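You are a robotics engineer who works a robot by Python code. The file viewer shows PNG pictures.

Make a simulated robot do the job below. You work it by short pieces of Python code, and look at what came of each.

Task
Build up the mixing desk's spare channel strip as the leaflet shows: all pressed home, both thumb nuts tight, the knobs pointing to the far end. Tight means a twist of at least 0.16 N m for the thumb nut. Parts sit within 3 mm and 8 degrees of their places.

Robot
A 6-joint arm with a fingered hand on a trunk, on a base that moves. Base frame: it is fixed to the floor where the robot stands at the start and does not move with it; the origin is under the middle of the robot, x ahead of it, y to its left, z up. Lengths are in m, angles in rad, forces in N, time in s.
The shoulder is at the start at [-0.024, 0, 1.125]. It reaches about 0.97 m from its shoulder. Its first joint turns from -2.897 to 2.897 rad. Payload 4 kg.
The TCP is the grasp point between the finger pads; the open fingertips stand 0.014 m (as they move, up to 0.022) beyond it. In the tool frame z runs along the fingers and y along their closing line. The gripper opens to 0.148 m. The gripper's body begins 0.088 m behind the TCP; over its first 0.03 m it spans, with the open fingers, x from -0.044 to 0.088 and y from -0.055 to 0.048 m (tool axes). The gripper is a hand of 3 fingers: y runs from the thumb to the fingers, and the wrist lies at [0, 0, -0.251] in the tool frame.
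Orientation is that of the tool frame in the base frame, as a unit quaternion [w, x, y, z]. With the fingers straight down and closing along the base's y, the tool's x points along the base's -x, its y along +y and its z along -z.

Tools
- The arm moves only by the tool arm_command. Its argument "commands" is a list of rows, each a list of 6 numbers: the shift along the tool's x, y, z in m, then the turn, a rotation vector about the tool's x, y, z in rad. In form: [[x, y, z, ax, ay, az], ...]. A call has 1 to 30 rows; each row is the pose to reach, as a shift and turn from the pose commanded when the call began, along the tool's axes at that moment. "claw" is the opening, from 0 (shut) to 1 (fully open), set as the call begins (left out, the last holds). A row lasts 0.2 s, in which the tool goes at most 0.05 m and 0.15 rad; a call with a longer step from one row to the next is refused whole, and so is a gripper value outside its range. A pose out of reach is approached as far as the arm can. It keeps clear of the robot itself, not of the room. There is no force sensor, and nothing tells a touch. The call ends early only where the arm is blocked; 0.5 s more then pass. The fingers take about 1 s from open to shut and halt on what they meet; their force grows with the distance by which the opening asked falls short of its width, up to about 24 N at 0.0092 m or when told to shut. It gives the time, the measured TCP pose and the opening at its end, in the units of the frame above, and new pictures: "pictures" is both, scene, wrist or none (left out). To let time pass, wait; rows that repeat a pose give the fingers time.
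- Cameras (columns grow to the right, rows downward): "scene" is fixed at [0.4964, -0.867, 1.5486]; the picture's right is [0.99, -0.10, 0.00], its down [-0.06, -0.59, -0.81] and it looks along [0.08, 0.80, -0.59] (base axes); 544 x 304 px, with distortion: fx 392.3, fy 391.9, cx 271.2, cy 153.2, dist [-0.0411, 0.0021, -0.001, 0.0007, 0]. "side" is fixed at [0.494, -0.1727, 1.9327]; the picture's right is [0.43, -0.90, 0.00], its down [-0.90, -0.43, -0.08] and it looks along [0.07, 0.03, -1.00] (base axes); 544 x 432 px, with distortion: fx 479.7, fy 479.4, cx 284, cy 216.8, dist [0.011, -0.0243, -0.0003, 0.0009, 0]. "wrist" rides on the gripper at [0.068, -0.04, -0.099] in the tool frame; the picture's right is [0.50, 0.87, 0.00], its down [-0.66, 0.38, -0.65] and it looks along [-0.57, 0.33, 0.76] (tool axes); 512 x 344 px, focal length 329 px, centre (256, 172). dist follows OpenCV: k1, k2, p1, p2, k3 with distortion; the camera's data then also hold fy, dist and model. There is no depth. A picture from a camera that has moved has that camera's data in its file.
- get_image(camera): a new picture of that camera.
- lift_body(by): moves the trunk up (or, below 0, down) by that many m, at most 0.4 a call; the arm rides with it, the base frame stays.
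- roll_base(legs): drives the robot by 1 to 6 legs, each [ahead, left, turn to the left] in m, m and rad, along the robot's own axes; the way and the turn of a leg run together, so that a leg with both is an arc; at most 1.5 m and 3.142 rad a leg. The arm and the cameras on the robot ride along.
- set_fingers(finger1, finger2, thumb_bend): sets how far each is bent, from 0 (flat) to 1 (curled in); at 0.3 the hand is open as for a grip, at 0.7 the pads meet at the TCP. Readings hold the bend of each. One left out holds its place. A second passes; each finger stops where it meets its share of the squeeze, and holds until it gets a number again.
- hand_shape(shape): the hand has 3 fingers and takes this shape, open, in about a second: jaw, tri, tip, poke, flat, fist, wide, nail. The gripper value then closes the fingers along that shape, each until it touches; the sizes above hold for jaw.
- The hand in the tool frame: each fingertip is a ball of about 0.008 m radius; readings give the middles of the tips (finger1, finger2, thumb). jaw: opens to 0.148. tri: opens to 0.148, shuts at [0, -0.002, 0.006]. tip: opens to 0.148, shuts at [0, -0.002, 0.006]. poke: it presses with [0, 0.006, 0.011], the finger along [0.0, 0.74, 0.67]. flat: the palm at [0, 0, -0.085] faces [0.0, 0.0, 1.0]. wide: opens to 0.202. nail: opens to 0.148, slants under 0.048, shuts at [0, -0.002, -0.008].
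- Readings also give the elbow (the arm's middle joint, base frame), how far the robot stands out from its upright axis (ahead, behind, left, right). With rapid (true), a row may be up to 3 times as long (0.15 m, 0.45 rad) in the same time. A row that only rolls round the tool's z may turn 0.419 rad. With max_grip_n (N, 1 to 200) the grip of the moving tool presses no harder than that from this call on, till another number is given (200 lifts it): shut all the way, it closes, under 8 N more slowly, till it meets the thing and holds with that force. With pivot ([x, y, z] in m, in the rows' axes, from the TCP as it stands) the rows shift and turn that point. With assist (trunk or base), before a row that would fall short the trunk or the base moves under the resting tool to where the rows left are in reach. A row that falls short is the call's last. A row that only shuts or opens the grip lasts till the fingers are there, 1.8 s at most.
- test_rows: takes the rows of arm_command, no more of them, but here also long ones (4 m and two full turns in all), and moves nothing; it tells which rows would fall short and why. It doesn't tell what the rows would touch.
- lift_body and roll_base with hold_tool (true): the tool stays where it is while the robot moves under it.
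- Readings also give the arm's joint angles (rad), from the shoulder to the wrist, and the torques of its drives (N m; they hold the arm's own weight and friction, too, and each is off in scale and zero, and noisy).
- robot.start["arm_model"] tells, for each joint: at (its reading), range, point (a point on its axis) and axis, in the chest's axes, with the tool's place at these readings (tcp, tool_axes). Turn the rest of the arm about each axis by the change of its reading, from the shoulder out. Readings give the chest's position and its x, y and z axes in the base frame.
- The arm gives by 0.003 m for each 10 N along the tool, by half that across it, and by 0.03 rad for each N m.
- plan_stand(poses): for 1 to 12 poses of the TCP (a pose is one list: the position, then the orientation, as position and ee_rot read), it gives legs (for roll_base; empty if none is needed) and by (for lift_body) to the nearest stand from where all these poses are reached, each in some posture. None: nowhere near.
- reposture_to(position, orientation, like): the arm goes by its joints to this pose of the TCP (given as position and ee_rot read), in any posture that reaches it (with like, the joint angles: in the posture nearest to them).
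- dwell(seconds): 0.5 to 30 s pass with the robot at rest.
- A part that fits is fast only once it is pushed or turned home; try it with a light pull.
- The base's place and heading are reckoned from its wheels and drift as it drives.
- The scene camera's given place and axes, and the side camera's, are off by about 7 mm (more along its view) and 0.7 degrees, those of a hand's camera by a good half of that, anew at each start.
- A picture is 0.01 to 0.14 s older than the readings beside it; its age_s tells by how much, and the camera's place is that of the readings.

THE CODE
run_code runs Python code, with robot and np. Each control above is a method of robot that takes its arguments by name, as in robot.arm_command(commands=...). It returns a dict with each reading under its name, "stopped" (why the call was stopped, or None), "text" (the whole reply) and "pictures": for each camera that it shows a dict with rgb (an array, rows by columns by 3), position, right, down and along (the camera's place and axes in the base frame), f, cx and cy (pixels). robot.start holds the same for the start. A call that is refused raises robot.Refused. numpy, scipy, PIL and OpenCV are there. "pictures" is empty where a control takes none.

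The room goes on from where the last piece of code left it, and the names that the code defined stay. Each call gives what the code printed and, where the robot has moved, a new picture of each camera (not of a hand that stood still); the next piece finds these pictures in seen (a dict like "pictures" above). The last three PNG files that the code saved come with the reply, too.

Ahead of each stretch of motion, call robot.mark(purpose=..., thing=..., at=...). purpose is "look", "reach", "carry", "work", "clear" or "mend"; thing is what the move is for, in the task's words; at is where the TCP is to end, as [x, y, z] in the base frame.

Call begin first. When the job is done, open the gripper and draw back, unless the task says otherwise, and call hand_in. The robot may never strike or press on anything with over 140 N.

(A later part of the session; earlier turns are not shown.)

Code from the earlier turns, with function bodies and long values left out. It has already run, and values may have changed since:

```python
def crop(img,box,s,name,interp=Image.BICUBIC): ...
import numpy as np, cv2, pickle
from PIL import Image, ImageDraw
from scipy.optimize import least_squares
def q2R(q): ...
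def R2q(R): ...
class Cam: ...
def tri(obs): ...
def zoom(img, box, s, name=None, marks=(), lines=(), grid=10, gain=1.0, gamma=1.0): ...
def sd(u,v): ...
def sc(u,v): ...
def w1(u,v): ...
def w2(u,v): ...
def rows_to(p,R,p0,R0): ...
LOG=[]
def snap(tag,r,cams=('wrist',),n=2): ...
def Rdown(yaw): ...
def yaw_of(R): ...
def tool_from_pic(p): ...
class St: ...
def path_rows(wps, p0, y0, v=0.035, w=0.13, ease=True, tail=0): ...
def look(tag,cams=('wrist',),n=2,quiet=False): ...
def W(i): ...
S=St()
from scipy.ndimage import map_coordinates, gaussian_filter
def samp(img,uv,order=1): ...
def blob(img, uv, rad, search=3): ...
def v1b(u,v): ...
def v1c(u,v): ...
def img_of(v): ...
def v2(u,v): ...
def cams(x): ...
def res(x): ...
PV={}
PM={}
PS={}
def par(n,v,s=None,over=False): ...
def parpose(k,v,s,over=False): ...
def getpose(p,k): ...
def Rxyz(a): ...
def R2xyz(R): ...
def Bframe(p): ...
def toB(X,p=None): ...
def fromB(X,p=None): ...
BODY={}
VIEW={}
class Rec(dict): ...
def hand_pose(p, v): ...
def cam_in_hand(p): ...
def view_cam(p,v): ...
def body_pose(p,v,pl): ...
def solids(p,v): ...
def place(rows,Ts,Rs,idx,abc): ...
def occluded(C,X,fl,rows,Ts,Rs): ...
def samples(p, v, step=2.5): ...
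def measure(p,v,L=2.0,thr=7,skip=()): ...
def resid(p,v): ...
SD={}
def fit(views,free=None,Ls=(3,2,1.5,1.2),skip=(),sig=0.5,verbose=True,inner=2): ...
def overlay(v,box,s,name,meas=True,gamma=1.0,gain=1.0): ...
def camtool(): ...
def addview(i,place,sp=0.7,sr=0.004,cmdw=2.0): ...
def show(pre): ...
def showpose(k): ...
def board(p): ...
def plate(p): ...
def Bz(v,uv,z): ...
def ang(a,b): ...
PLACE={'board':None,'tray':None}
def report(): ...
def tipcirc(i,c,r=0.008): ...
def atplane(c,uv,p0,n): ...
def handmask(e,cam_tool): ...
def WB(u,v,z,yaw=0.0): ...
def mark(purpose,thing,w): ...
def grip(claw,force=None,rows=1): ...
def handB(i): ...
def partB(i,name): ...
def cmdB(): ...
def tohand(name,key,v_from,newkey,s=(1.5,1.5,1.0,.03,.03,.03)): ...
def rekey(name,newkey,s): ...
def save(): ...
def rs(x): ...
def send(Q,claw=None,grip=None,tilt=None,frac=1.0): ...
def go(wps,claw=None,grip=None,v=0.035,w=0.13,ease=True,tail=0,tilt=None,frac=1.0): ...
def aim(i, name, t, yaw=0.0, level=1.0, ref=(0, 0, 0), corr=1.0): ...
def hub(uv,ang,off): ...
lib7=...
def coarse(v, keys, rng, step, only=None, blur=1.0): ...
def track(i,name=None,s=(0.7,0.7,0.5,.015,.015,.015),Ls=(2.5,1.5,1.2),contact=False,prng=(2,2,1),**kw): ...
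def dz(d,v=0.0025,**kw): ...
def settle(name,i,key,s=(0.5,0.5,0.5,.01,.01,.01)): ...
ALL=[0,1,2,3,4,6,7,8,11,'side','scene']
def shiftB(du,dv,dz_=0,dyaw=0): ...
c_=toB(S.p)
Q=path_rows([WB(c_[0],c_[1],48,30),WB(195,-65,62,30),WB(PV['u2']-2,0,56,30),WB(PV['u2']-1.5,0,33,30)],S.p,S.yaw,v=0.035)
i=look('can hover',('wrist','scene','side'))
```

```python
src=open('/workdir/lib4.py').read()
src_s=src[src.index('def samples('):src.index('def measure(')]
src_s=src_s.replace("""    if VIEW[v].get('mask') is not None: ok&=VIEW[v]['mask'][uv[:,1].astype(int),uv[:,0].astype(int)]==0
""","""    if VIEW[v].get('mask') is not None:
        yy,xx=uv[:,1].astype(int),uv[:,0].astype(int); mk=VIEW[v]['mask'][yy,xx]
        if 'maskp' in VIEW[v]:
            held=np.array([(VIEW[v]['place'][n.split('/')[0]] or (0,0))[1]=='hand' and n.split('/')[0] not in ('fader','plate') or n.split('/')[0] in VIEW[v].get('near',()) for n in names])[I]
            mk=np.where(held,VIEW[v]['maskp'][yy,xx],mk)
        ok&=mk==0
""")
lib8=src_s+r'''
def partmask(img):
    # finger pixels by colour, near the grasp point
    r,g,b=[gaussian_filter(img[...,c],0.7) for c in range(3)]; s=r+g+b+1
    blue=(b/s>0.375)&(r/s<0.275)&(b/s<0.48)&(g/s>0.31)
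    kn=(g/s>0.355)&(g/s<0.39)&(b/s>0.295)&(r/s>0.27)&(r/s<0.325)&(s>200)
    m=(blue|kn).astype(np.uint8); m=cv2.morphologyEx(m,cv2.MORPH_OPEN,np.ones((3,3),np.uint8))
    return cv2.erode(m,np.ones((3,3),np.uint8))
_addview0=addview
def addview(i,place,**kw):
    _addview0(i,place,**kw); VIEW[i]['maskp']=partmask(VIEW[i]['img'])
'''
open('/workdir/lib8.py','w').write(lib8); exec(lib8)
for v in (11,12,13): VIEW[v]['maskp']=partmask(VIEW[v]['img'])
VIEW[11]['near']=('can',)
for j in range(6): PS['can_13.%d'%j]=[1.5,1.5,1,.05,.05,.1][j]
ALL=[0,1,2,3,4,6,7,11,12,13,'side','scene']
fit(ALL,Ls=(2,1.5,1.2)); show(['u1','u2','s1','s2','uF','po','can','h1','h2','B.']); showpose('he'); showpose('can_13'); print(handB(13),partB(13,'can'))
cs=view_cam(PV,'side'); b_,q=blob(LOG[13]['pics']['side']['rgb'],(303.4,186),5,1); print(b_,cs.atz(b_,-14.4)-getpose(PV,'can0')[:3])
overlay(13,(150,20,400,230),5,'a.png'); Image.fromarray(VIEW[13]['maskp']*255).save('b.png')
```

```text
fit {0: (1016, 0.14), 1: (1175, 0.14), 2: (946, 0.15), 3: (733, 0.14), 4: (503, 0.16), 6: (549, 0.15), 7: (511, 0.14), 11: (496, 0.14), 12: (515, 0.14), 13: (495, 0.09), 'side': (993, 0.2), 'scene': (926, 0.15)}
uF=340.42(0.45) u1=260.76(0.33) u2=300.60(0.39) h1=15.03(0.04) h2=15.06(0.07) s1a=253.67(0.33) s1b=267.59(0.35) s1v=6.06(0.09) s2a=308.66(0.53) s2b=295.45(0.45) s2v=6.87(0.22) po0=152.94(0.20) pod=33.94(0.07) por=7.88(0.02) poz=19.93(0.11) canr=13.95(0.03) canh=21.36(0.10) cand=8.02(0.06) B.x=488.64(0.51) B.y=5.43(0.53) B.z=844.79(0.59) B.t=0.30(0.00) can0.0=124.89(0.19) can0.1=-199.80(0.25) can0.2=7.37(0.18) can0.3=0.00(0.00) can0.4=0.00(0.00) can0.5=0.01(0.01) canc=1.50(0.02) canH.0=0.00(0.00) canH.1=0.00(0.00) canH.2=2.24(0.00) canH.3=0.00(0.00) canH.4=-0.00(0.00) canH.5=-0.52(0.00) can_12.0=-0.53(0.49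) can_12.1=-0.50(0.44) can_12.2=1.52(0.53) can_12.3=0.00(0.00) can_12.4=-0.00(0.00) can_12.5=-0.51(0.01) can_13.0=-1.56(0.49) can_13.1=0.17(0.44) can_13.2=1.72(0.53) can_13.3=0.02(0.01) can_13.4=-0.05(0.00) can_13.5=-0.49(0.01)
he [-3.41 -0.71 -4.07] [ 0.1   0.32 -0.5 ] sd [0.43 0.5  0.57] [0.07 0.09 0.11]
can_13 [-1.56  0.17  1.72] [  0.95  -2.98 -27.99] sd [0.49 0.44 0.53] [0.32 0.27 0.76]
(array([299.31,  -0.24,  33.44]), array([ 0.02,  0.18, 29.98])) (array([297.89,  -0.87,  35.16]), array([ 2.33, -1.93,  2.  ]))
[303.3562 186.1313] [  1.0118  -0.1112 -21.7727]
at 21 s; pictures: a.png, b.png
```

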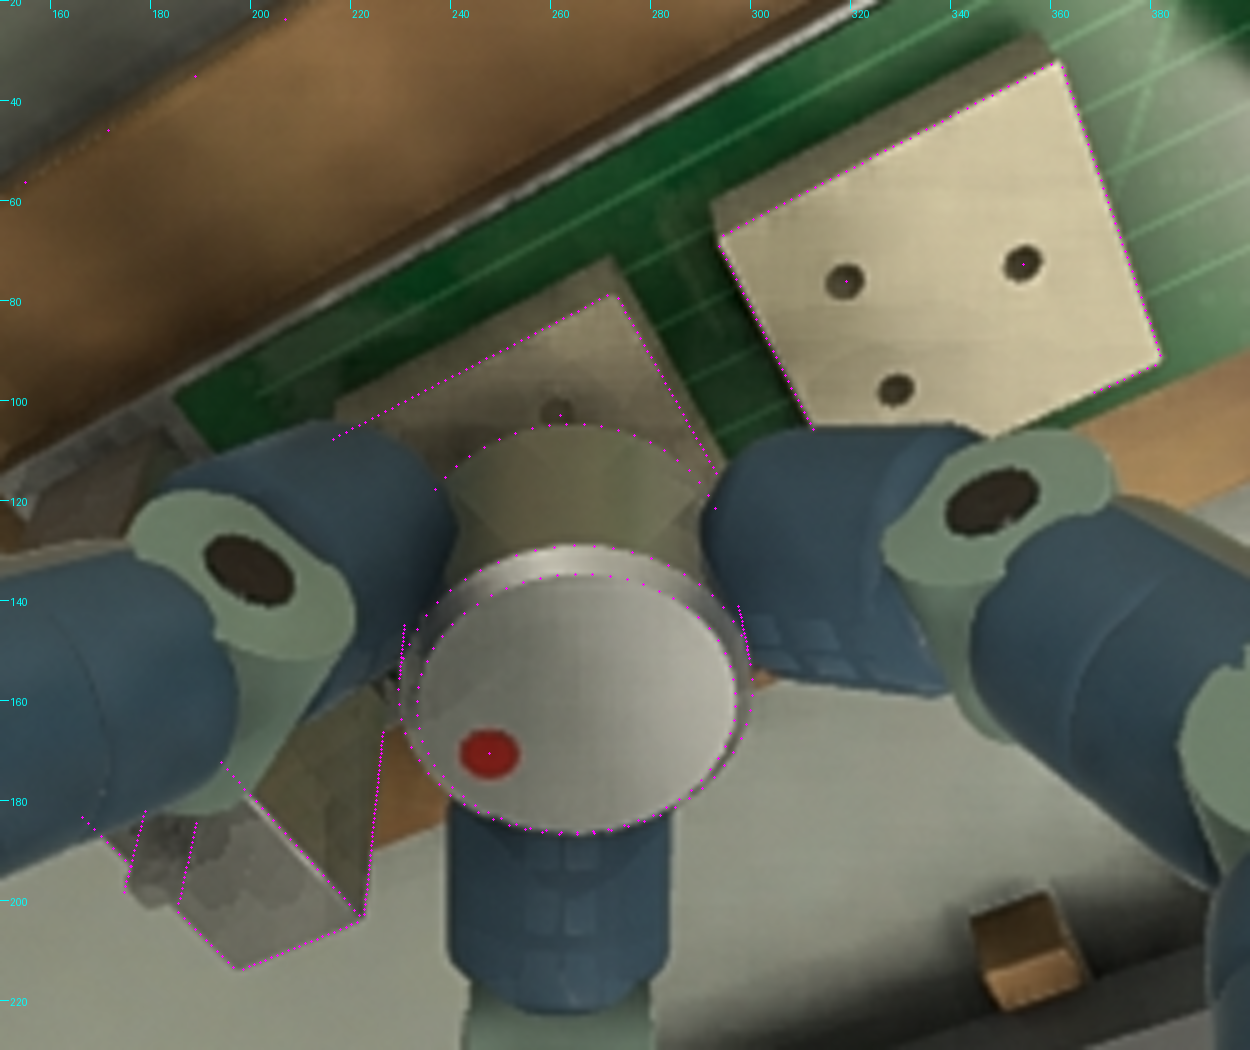

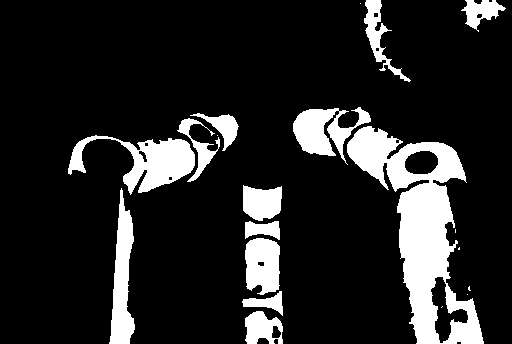

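```python
g,T=aim(13,'can',(PV['u2'],0,7.5),ref=(0,0,-PV['canh']))
go(g,tilt=T,v=0.003,ease=False)
i=look('can low'); track(i,'can',s=(1,1,1,.02,.02,.03))
overlay(i,(150,20,400,230),4,'a.png')
```

```text
#14 can low cmd [0.7771 0.095  0.8713] 45.16 | pic-cmd mm [1.05 1.88 1.26] rot deg [ 0.27 -0.08  0.12] | read-pic [ 1.29 -0.93 -0.79]
   w 0.0238 [0.64, 0.66, 0.63] [[0.0168, 0.0117, 0.0054], [-0.0141, 0.0083, 0.0052], [-0.0005, -0.0191, 0.0058]] q [-0.166, 0.866, 0.0, 1.21, -0.075, 0.965, -2.15] tq [-0.5, -23.98, -0.01, -6.72, -0.08, 0.04, 0.06] chest [0.1274, 0.0006, 1.13]
fit {14: (522, 0.11)}
cmd (array([302.  ,   0.59,  26.53]), 28.03) hand (array([302.84,   0.7 ,  26.91]), array([-1.89,  1.88, 28.27])) sd [0.03 0.03 0.05]
can_14 [-1.49  0.12  1.54] [  1.11  -2.81 -27.62] sd [0.1  0.07 0.16] [0.28 0.21 0.68]
can in B (array([301.52,   0.16,  28.51]), array([ 0.42, -0.07,  0.59]))
at 22 s; pictures: scene, wrist, side, a.png
```

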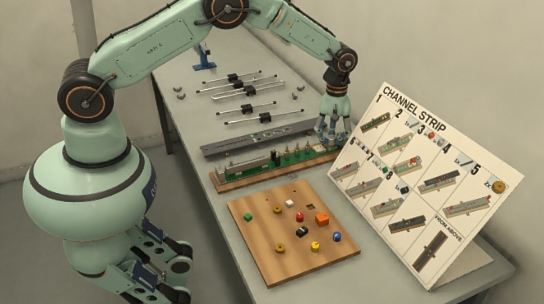

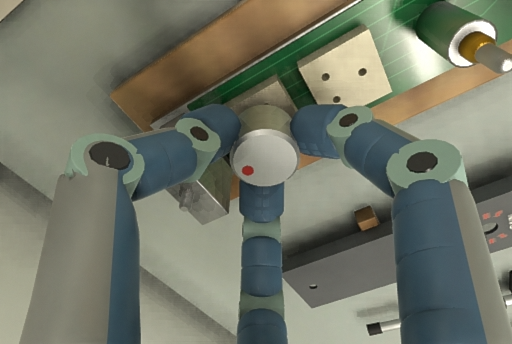

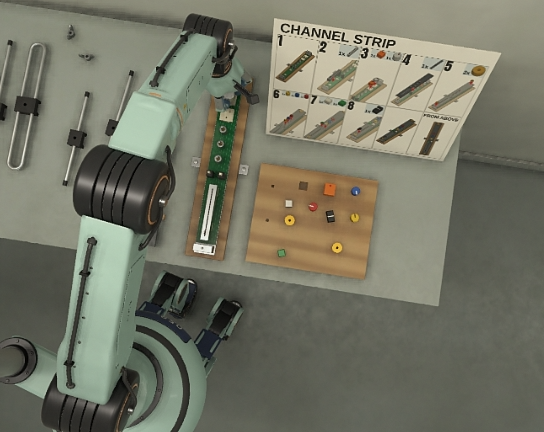

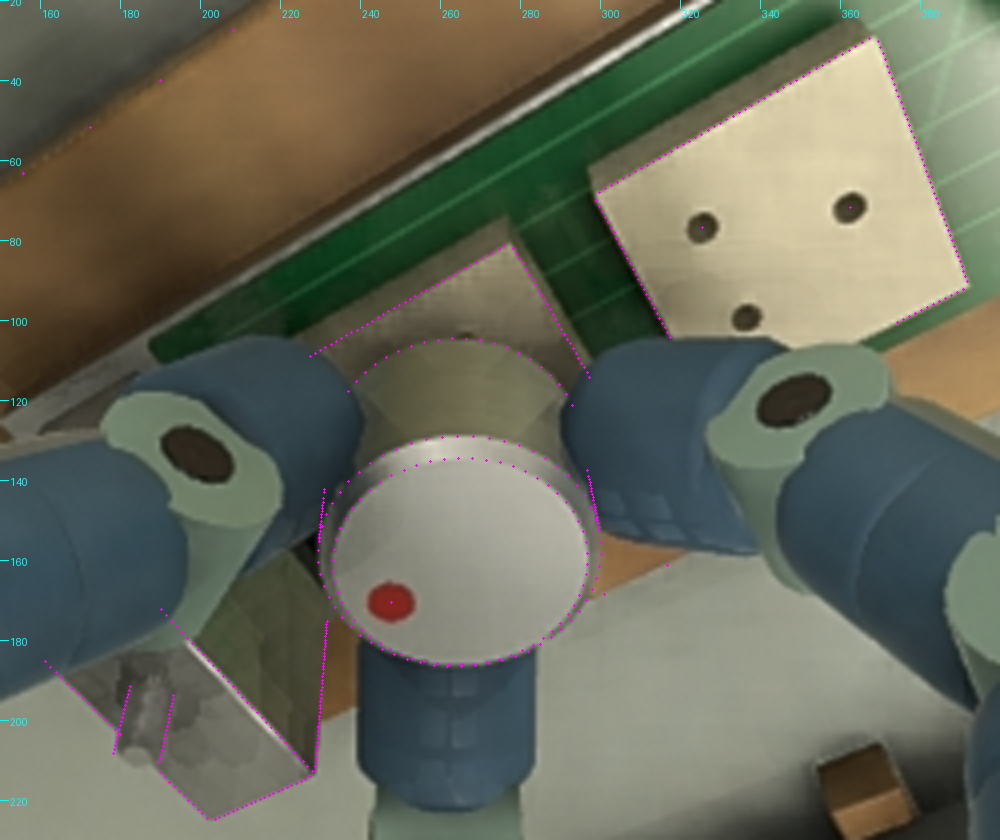

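```python
g0,T=aim(14,'can',(PV['u2'],0,6.0),ref=(0,0,-PV['canh']),level=0.5,yaw=0.3)
g=list(g0); g[2]-=0.0125
mark('work','grey can',g)
Q=np.vstack([[g0],path_rows([g],g0[:3],g0[3],v=0.003,ease=False)])
send(Q,tilt=T,frac=0.1)
i=look('can pressed'); track(i,'can',s=(1,1,1.5,.03,.03,.03),contact=True,prng=(2,2,3))
overlay(i,(150,20,400,230),4,'a.png')
```

```text
#15 can pressed cmd [0.7763 0.0944 0.8577] 44.87 | pic-cmd mm [0.4  0.06 5.6 ] rot deg [ 0.01 -0.01 -0.09] | read-pic [1.75 1.3  0.03]
   w 0.0238 [0.64, 0.66, 0.63] [[0.0165, 0.0114, 0.0054], [-0.0141, 0.0083, 0.0052], [0.0001, -0.0194, 0.0049]] q [-0.168, 0.88, 0.0, 1.21, -0.086, 0.951, -2.133] tq [0.83, -16.53, 0.26, -2.71, -0.25, 0.02, 0.02] chest [0.1254, 0.0004, 1.1305]
fit {15: (502, 0.11)}
cmd (array([301.08,   0.34,  12.88]), 27.74) hand (array([302.05,   0.37,  18.48]), array([-2.32,  1.92, 27.78])) sd [0.02 0.03 0.04]
can_15 [-1.49  0.34  2.72] [  1.19  -2.78 -27.75] sd [0.1  0.07 0.16] [0.29 0.25 0.68]
can in B (array([300.67,   0.09,  21.27]), array([ 0.02,  0.01, -0.05]))
at 23 s; pictures: scene, wrist, side, a.png
```

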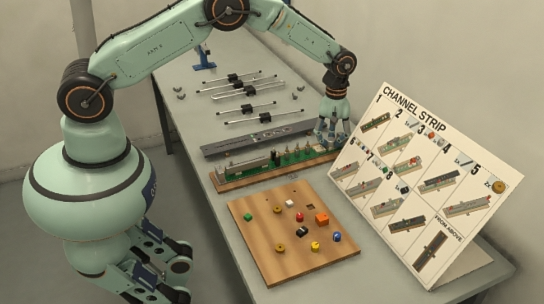

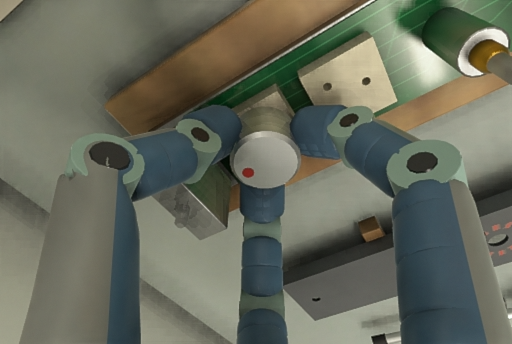

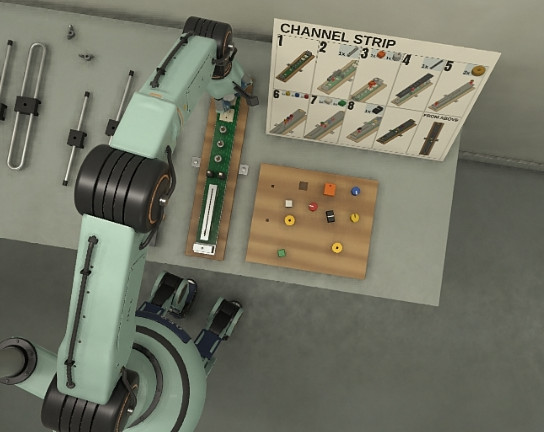

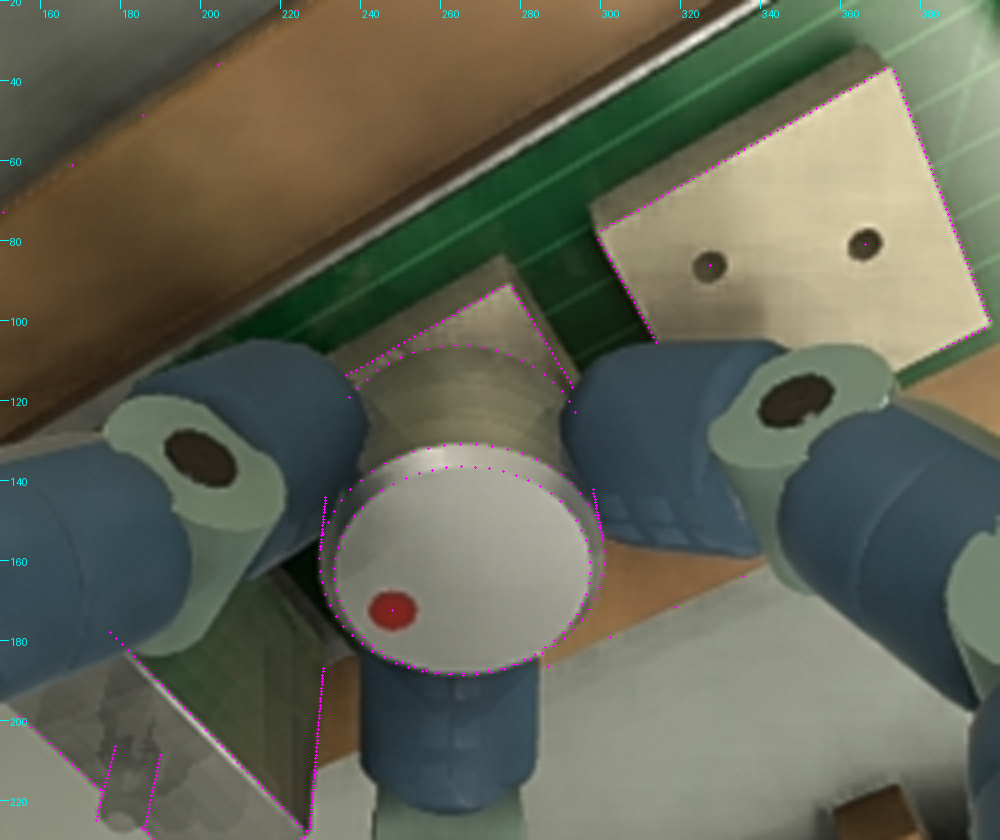

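```python
dz(8.2,v=0.0045)
i=look('can pulled'); track(i,'can',s=(1,1,1.5,.03,.03,.03),contact=True,prng=(2,2,3))
```

```text
#16 can pulled cmd [0.7763 0.0944 0.8659] 44.87 | pic-cmd mm [-0.13 -0.24 -1.62] rot deg [-0.07  0.05  0.02] | read-pic [1.98 1.5  0.14]
   w 0.0238 [0.64, 0.66, 0.63] [[0.0165, 0.0114, 0.0054], [-0.0141, 0.0083, 0.0052], [0.0001, -0.0194, 0.0049]] q [-0.166, 0.874, 0.0, 1.215, -0.084, 0.953, -2.135] tq [0.64, -24.93, 0.2, -5.83, -0.42, 0.86, 0.01] chest [0.1277, 0.001, 1.1297]
fit {16: (509, 0.11)}
cmd (array([301.08,   0.34,  21.08]), 27.74) hand (array([301.76,   0.49,  19.43]), array([-2.28,  2.08, 27.82])) sd [0.03 0.03 0.04]
can_16 [-1.3   0.1   1.86] [  1.01  -2.76 -27.76] sd [0.11 0.08 0.18] [0.32 0.25 0.68]
can in B (array([300.63,   0.05,  21.35]), array([-0.11,  0.1 , -0.01]))
at 24 s; pictures: scene, wrist, side
```

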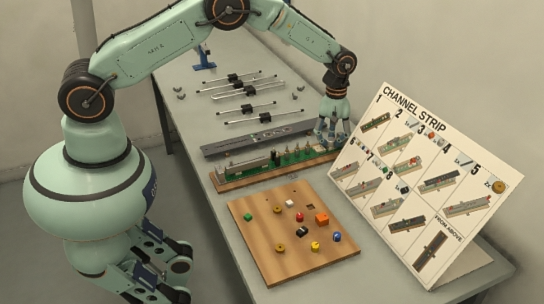

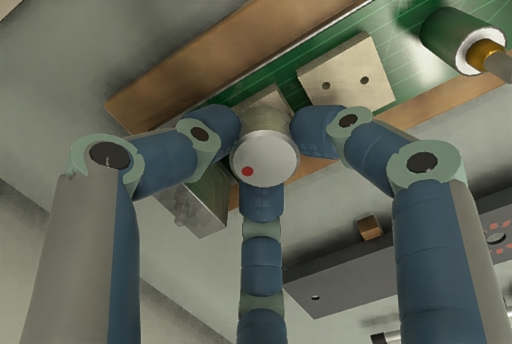

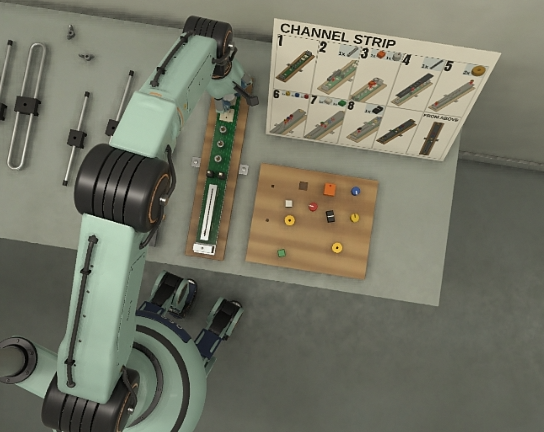

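```python
settle('can',16,'canIn')
c_=toB(S.p)
mark('clear','grey can',WB(c_[0],c_[1],58))
grip(0.28)
op=getpose(PV,'orange0')
g=WB(op[0]-1.5,op[1]+4.3,6,0)
mark('reach','orange block',g)
go([WB(c_[0],c_[1],62,27),WB(195,-65,66,18),WB(op[0]-1.5,op[1]+4.3,55,0),g],tilt=np.eye(3),frac=0.5,v=0.04)
i=look('at orange'); track(i)
overlay(i,(0,0,512,344),3,'a.png'); save()
```

```text
#17 at orange cmd [ 0.6818 -0.2023  0.8508] 17.13 | pic-cmd mm [0.6  0.52 1.13] rot deg [-0.19  0.09  0.  ] | read-pic [-0.24 -0.12 -0.62]
   w 0.0419 [0.59, 0.59, 0.59] [[0.024, 0.0146, 0.0062], [-0.0256, 0.0134, 0.0063], [0.0003, -0.029, 0.0053]] q [0.374, 0.742, 0.0, 1.566, 0.072, 0.714, -2.29] tq [0.63, -22.11, -0.05, -5.26, -0.04, -0.1, 0.05] chest [0.1273, 0.0006, 1.1298]
fit {17: (364, 0.24)}
cmd (array([ 123.44, -255.42,    6.  ]), 0.0) hand (array([ 123.07, -255.93,    7.57]), array([-0.03,  0.43,  0.02])) sd [0.03 0.03 0.06]
at 28 s; pictures: scene, wrist, side, a.png
```

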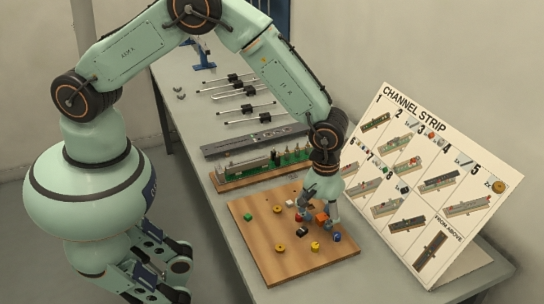

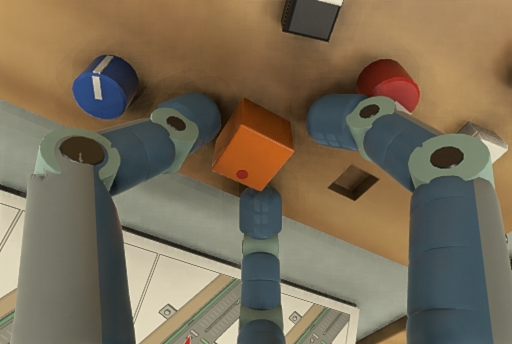

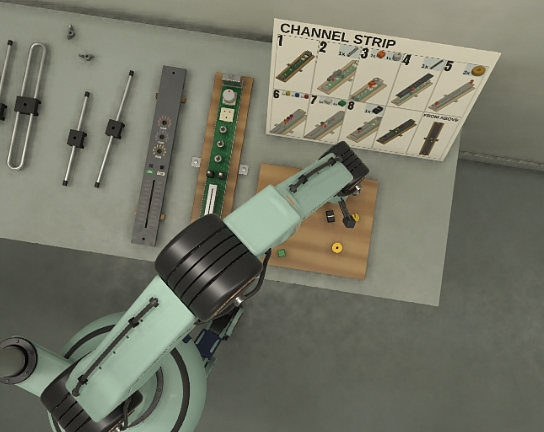

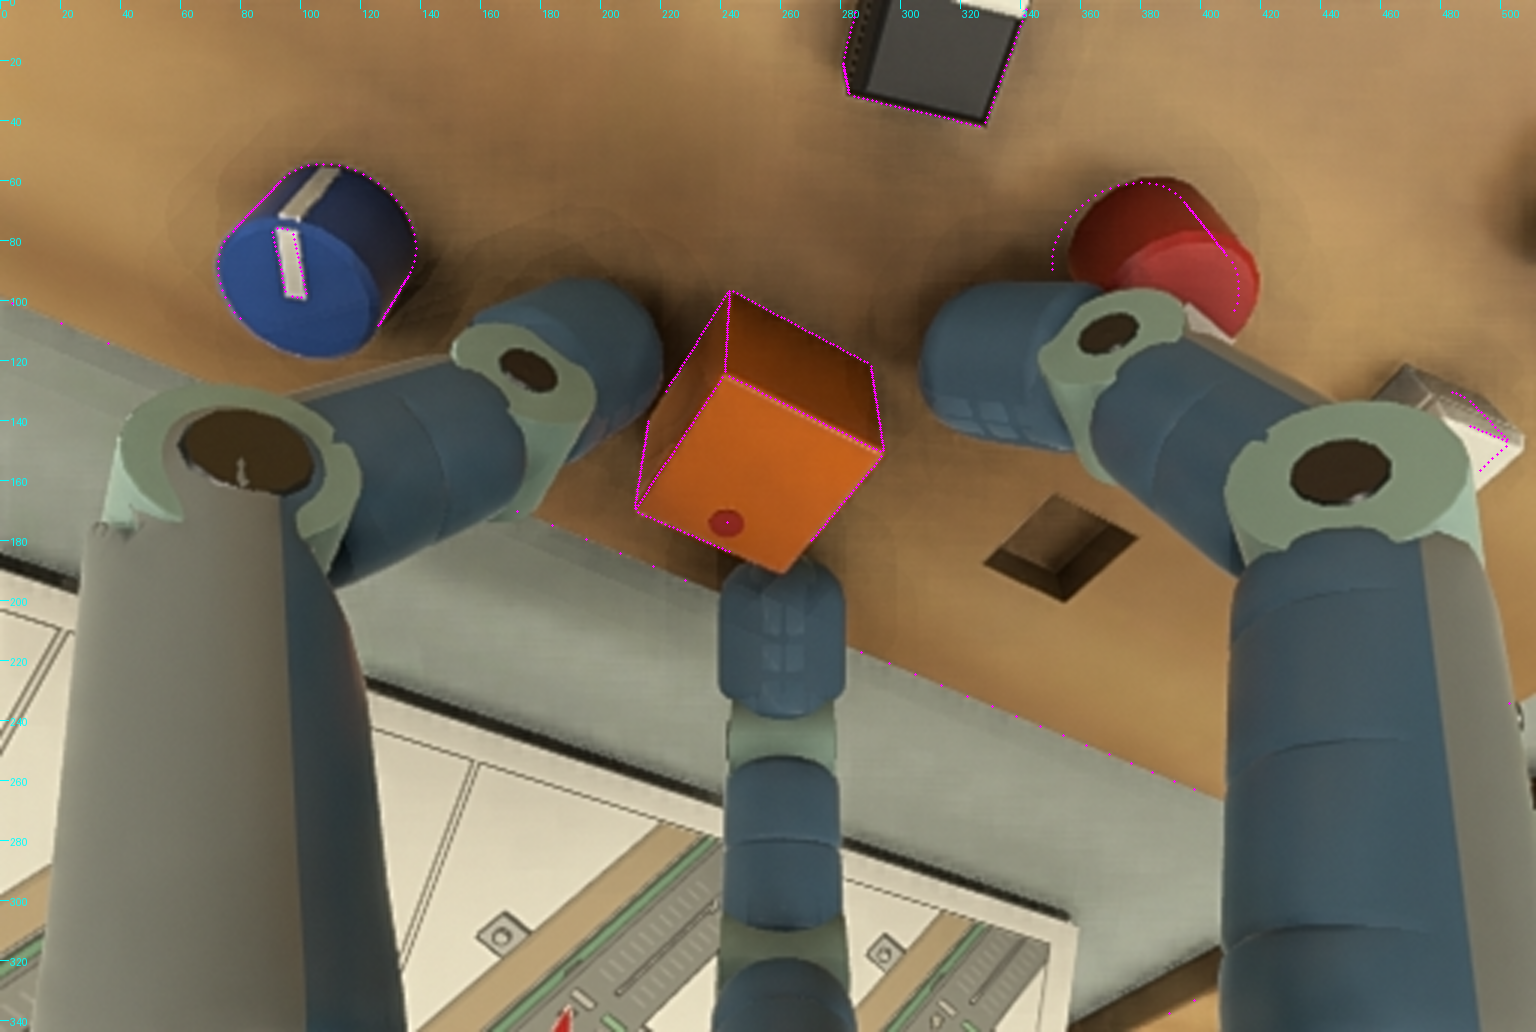

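```python
rekey('red','red1',(3,3,0.1,0,0,0.2)); VIEW[17]['place']=dict(PLACE); VIEW[17]['near']=('orange','red')
print(coarse(17,['red1.0','red1.1'],(4,4),(.25,.25),only='red/'))
fit([17],free=lambda k:k.startswith(('V17.','red1','blue0','cap0')),Ls=(3,2,1.2)); print(handB(17)); showpose('red1'); showpose('red0'); showpose('blue0'); showpose('cap0')
overlay(17,(280,0,512,220),5,'a.png')
cs=view_cam(PV,'side'); si=robot.get_image(camera='scene')['pictures']['scene']['rgb']
zoom(np.hstack([LOG[0]['pics']['side']['rgb'][175:265,260:370],LOG[13]['pics']['side']['rgb'][175:265,260:370]]),(0,0,220,90),7,'b.png',grid=0)
```

```text
[-1.75  1.5 ]
fit {17: (451, 0.15)}
(array([ 123.12, -255.84,    7.35]), array([-0.05,  0.24,  0.03]))
red1 [  78.68 -227.62    2.89] [ 0.   0.  82.3] sd [0.07 0.1  0.1 ] [0.   0.   0.82]
red0 [  80.43 -228.94    2.87] [ 0.    0.   83.31] sd [0.15 0.28 0.22] [0.   0.   0.35]
blue0 [ 130.57 -319.17    3.85] [   0.      0.   -159.07] sd [0.23 0.09 0.37] [0.  0.  0.7]
cap0 [  64.61 -271.73   -0.1 ] [ 0.    0.   18.45] sd [0.13 0.17 0.48] [0.   0.   0.42]
at 28 s; pictures: a.png, b.png
```

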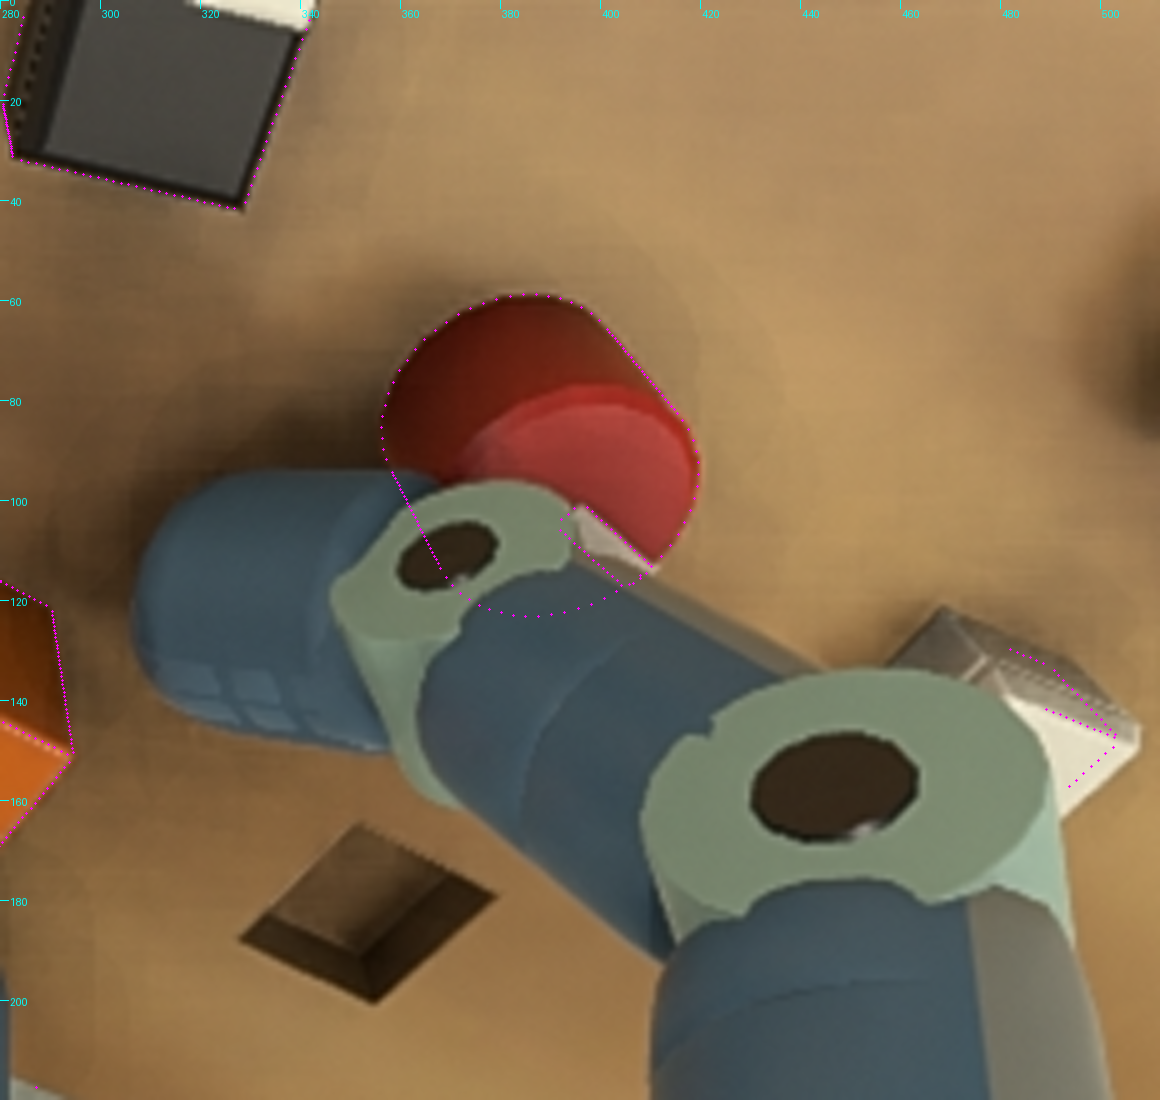

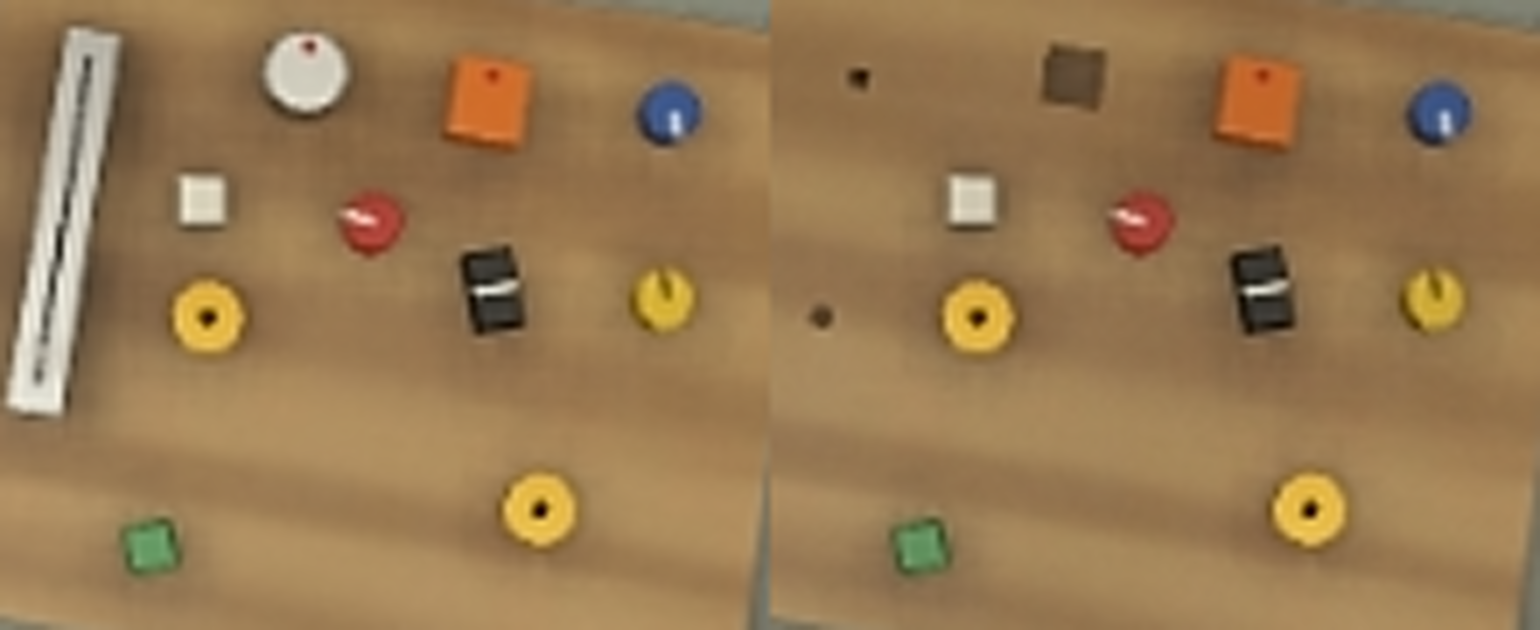

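```python
def close_at(w,force=None,n=6):
    return send(np.array([list(w)]*n),claw=0.0,grip=force)
close_at(shiftB(1.9,0.3,-1.0))
i=look('orange gripped')
tohand('orange',PLACE['orange'],17,'orH'); PV['orH.0']=0; PV['orH.1']=-4.3; PV['orH.2']+=1
track(i,'orange',s=(1.5,1.5,1,.03,.03,.06))
overlay(i,(150,20,400,230),4,'a.png')
```

```text
#18 orange gripped cmd [ 0.6836 -0.2015  0.8498] 17.13 | pic-cmd mm [1.45 0.23 0.96] rot deg [-0.17 -0.02  0.01] | read-pic [ 1.08 -1.07  0.45]
   w 0.0278 [0.65, 0.69, 0.62] [[0.015, 0.0095, 0.0037], [-0.0102, 0.007, 0.0025], [-0.0001, -0.0204, 0.0053]] q [0.37, 0.745, 0.0, 1.559, 0.07, 0.714, -2.285] tq [0.48, -21.31, 0.13, -4.44, 0.11, 0.42, 0.05] chest [0.1275, 0.0006, 1.1298]
fit {18: (361, 0.18)}
cmd (array([ 125.34, -255.12,    5.  ]), 0.0) hand (array([ 125.67, -255.98,    6.36]), array([-0.28, -0.  , -0.03])) sd [0.02 0.02 0.04]
orange_18 [-1.71 -5.15  2.16] [-0.6   0.86 -1.12] sd [0.26 0.14 0.39] [0.4  0.51 0.49]
orange in B (array([ 123.95, -261.11,    8.55]), array([-0.88,  0.86, -1.15]))
at 30 s; pictures: scene, wrist, side, a.png
```

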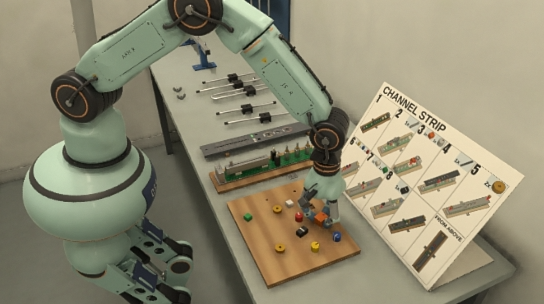

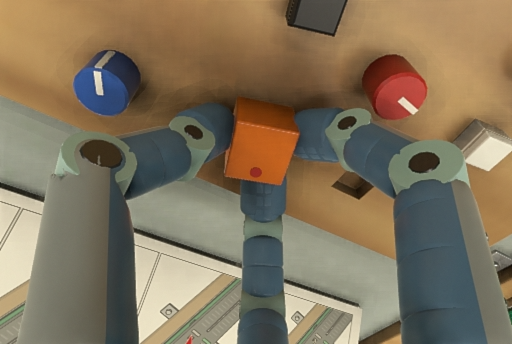

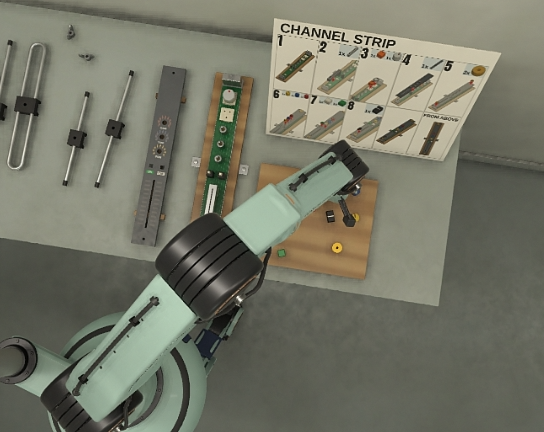

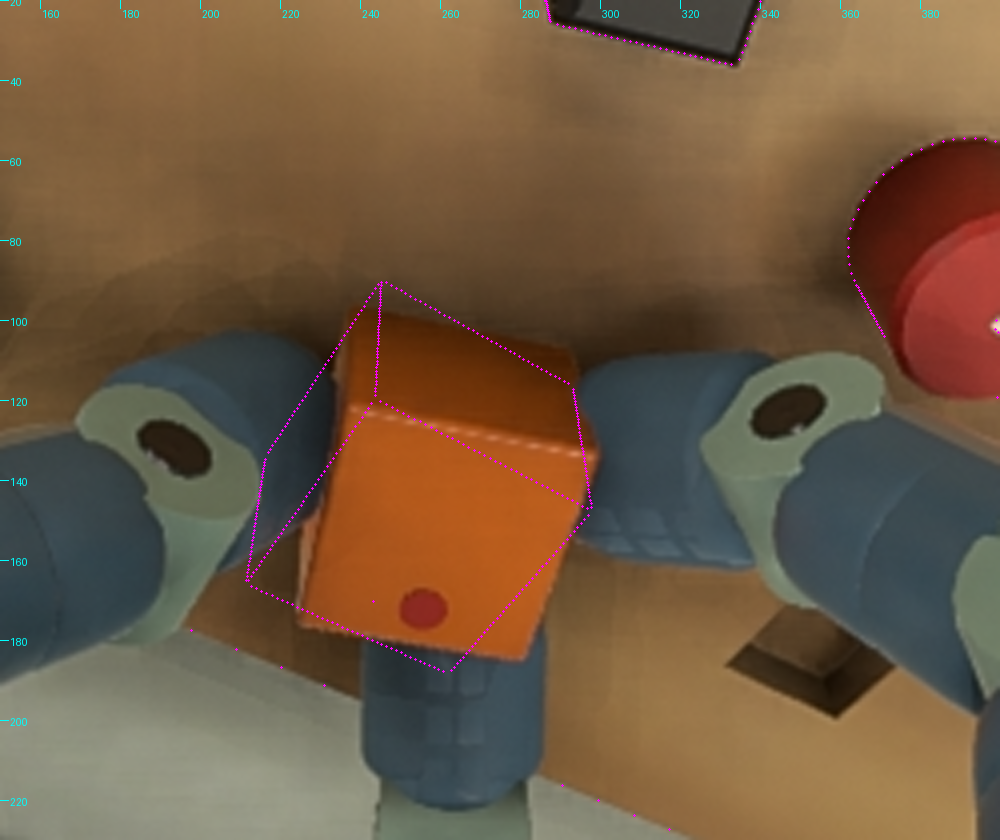

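```python
def pnp(i,name,obs,s=(2,2,2,.05,.05,.1)):
    k=VIEW[i]['place'][name][0]; c=view_cam(PV,i); x0=getpose(PV,k)
    def rs(x):
        for j in range(6): PV['%s.%d'%(k,j)]=x[j]
        t,R=body_pose(PV,i,VIEW[i]['place'][name])
        return np.r_[np.concatenate([c.proj(t+R@np.array(a))-b for a,b in obs]),(x[3:5]-x0[3:5])/0.1]
    so=least_squares(rs,x0); rs(so.x); print('pnp',so.fun.round(1))
    for j in range(6): PM['%s.%d'%(k,j)]=so.x[j]; PS['%s.%d'%(k,j)]=s[j]
    fit([i],free=lambda n:n.startswith((k+'.','V%d.'%i)),Ls=(2,1.5,1.2)); showpose(k); print(handB(i),partB(i,name))
a,b,h=PV['orx'],PV['ory'],PV['orh']; z_=lambda u,v:np.array([150+u/4,20+v/4])
pnp(18,'orange',[((-a,-b,0),z_(348,407)),((-a,b,0),z_(597,457)),((a,b,0),z_(526,660)),((a,-b,0),z_(298,626)),((8,0,0),z_(423,608)),((-a,-b,-h),z_(346,308)),((-a,b,-h),z_(571,352))])
overlay(18,(150,20,400,230),4,'a.png')
```

```text
pnp [-0.2  0.4  0.1 -0.4 -0.5  0.4  0.3  0.   0.1  0.2  0.8 -0.3 -0.6 -0.3  0.1 -0.9]
fit {18: (498, 0.16)}
orange_18 [-3.63 -3.27  2.32] [-0.39 -4.52 16.85] sd [0.1  0.07 0.16] [0.2  0.2  0.14]
(array([ 125.67, -255.98,    6.37]), array([-0.28, -0.  , -0.03])) (array([ 122.04, -259.23,    8.7 ]), array([-0.68, -4.52, 16.82]))
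at 30 s; pictures: a.png
```

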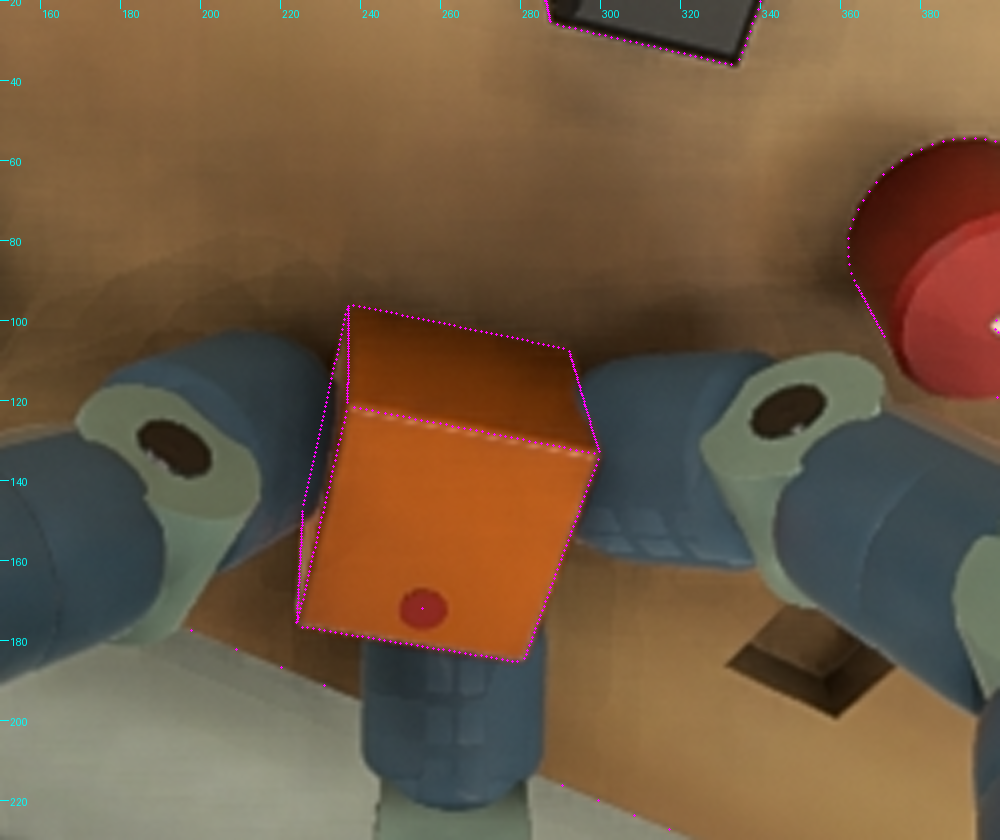

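```python
def fingers(f1=None,f2=None,th=None):
    kw={k:float(v) for k,v in dict(finger1=f1,finger2=f2,thumb_bend=th).items() if v is not None}
    S.r=robot.set_fingers(**kw); return S.r
def bend(r): return 0.7-(r-8)/185
mark('mend','orange block',WB(119.8,-247.3,6))
fingers(bend(23),bend(23),bend(37))
i=look('orange released')
parpose('or1',[123.5,-259.3,7.3,0,0,np.radians(17)],[2,2,0.2,0.01,0.01,0.1],True); PLACE['orange']=('or1','B')
addview(i,PLACE); VIEW[i]['near']=('orange',)
coarse(i,['V%d.%d'%(i,k) for k in range(3)],(3,3,3),(.4,.4,.5),only=('blue','red','cap','tray'))
print(coarse(i,['or1.0','or1.1','or1.5'],(3,3,0.3),(.3,.3,.03),only='orange'))
fit([i],free=lambda k:k.startswith(('V%d.'%i,'or1')),Ls=(2.5,1.5,1.2)); print(handB(i),partB(i,'orange'))
overlay(i,(150,20,400,230),4,'a.png')
```

```text
#19 orange released cmd [ 0.6836 -0.2015  0.8498] 17.13 | pic-cmd mm [0.97 0.7  1.16] rot deg [-0.13  0.02  0.02] | read-pic [ 1.06 -1.05  0.45]
   w 0.04 [0.61, 0.61, 0.53] [[0.0221, 0.0134, 0.0067], [-0.0214, 0.0124, 0.0055], [0.0004, -0.0378, 0.0052]] q [0.37, 0.745, 0.0, 1.559, 0.07, 0.716, -2.285] tq [1.24, -21.55, 0.07, -5.49, 0.01, 0.0, 0.04] chest [0.1273, 0.0007, 1.1298]
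[ 0.3 -0.6 -0. ]
fit {19: (454, 0.16)}
(array([ 125.37, -255.43,    6.58]), array([-0.14,  0.12,  0.01])) (array([ 123.55, -259.87,    7.56]), array([ 0.11, -0.67, 17.47]))
at 31 s; pictures: scene, wrist, side, a.png
```

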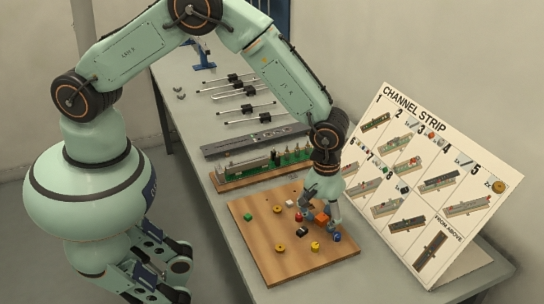

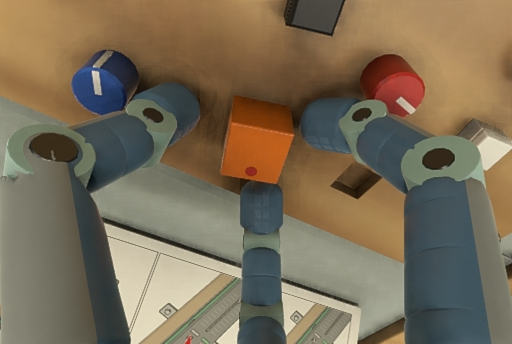

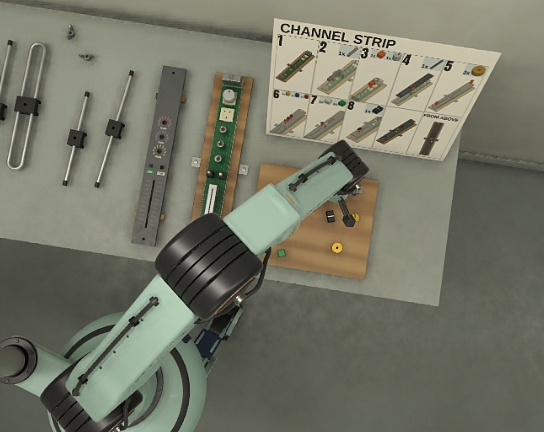

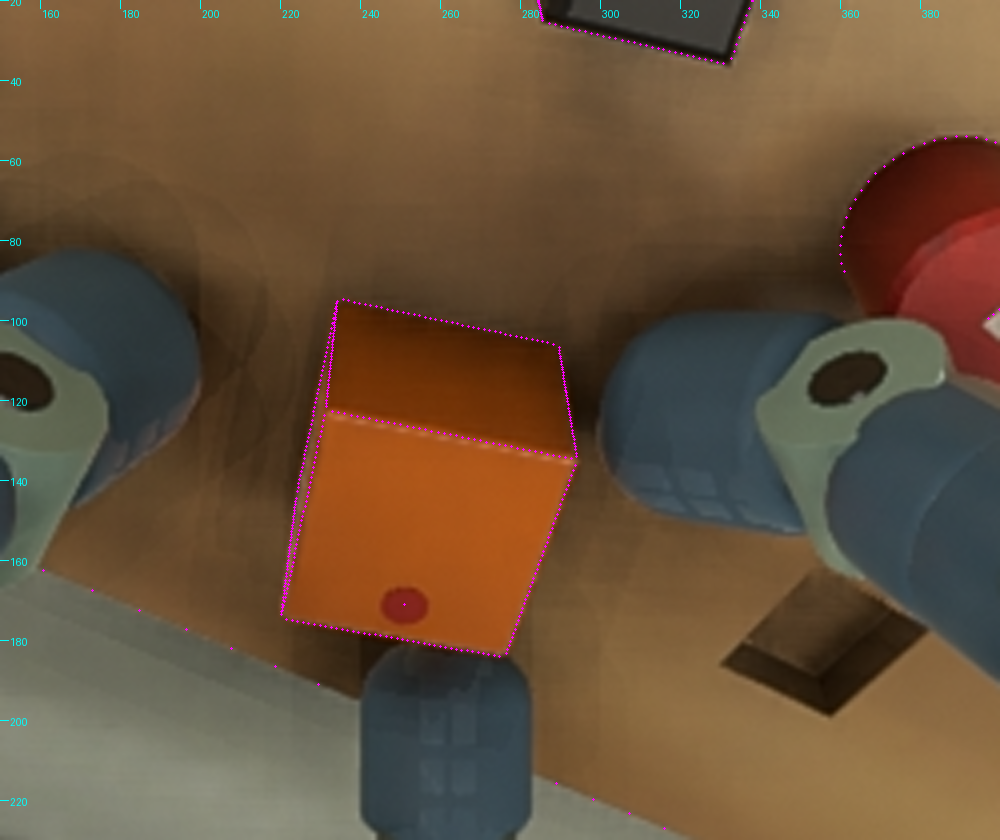

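```python
ya=np.radians(17.5); t_=np.array([123.55,-259.87])+12.8*np.array([-np.sin(ya),np.cos(ya)])+1.0*np.array([np.cos(ya),np.sin(ya)])
go(WB(t_[0]-0.3,t_[1]+0.3,6.0,17.5),v=0.006,w=0.12,ease=False)
grip(0.0,rows=2)
i=look('orange regripped')
parpose('orH2',[-1,-12.8,0.3,0,0,0],[2,2,1,.05,.05,.1],True); PLACE['orange']=('orH2','hand')
track(i,'orange',s=(2,2,1,.05,.05,.1),prng=(3,3,1))
overlay(i,(150,20,400,230),4,'a.png')
```

```text
#20 orange regripped cmd [ 0.6764 -0.1952  0.8508] 34.63 | pic-cmd mm [-0.3   1.89  0.85] rot deg [-0.11  0.03 -0.35] | read-pic [ 1.88 -1.47 -0.74]
   w 0.0267 [0.67, 0.67, 0.57] [[0.0115, 0.0059, 0.0059], [-0.0108, 0.0062, 0.0074], [-0.0003, -0.0322, 0.0059]] q [0.363, 0.726, 0.0, 1.6, 0.07, 0.691, -2.58] tq [0.72, -20.83, 0.16, -4.73, 0.07, 0.09, 0.01] chest [0.1273, 0.0007, 1.1298]
fit {20: (447, 0.18)}
cmd (array([ 120.35, -247.06,    6.  ]), 17.5) hand (array([ 120.59, -247.37,    6.91]), array([-0.33, -0.28, 17.15])) sd [0.03 0.02 0.05]
orange_20 [ -0.88 -11.66   0.73] [-1.24 -0.74  0.59] sd [0.09 0.06 0.15] [0.2  0.18 0.16]
orange in B (array([ 123.19, -258.78,    7.72]), array([-1.3 , -1.36, 17.74]))
at 33 s; pictures: scene, wrist, side, a.png
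```

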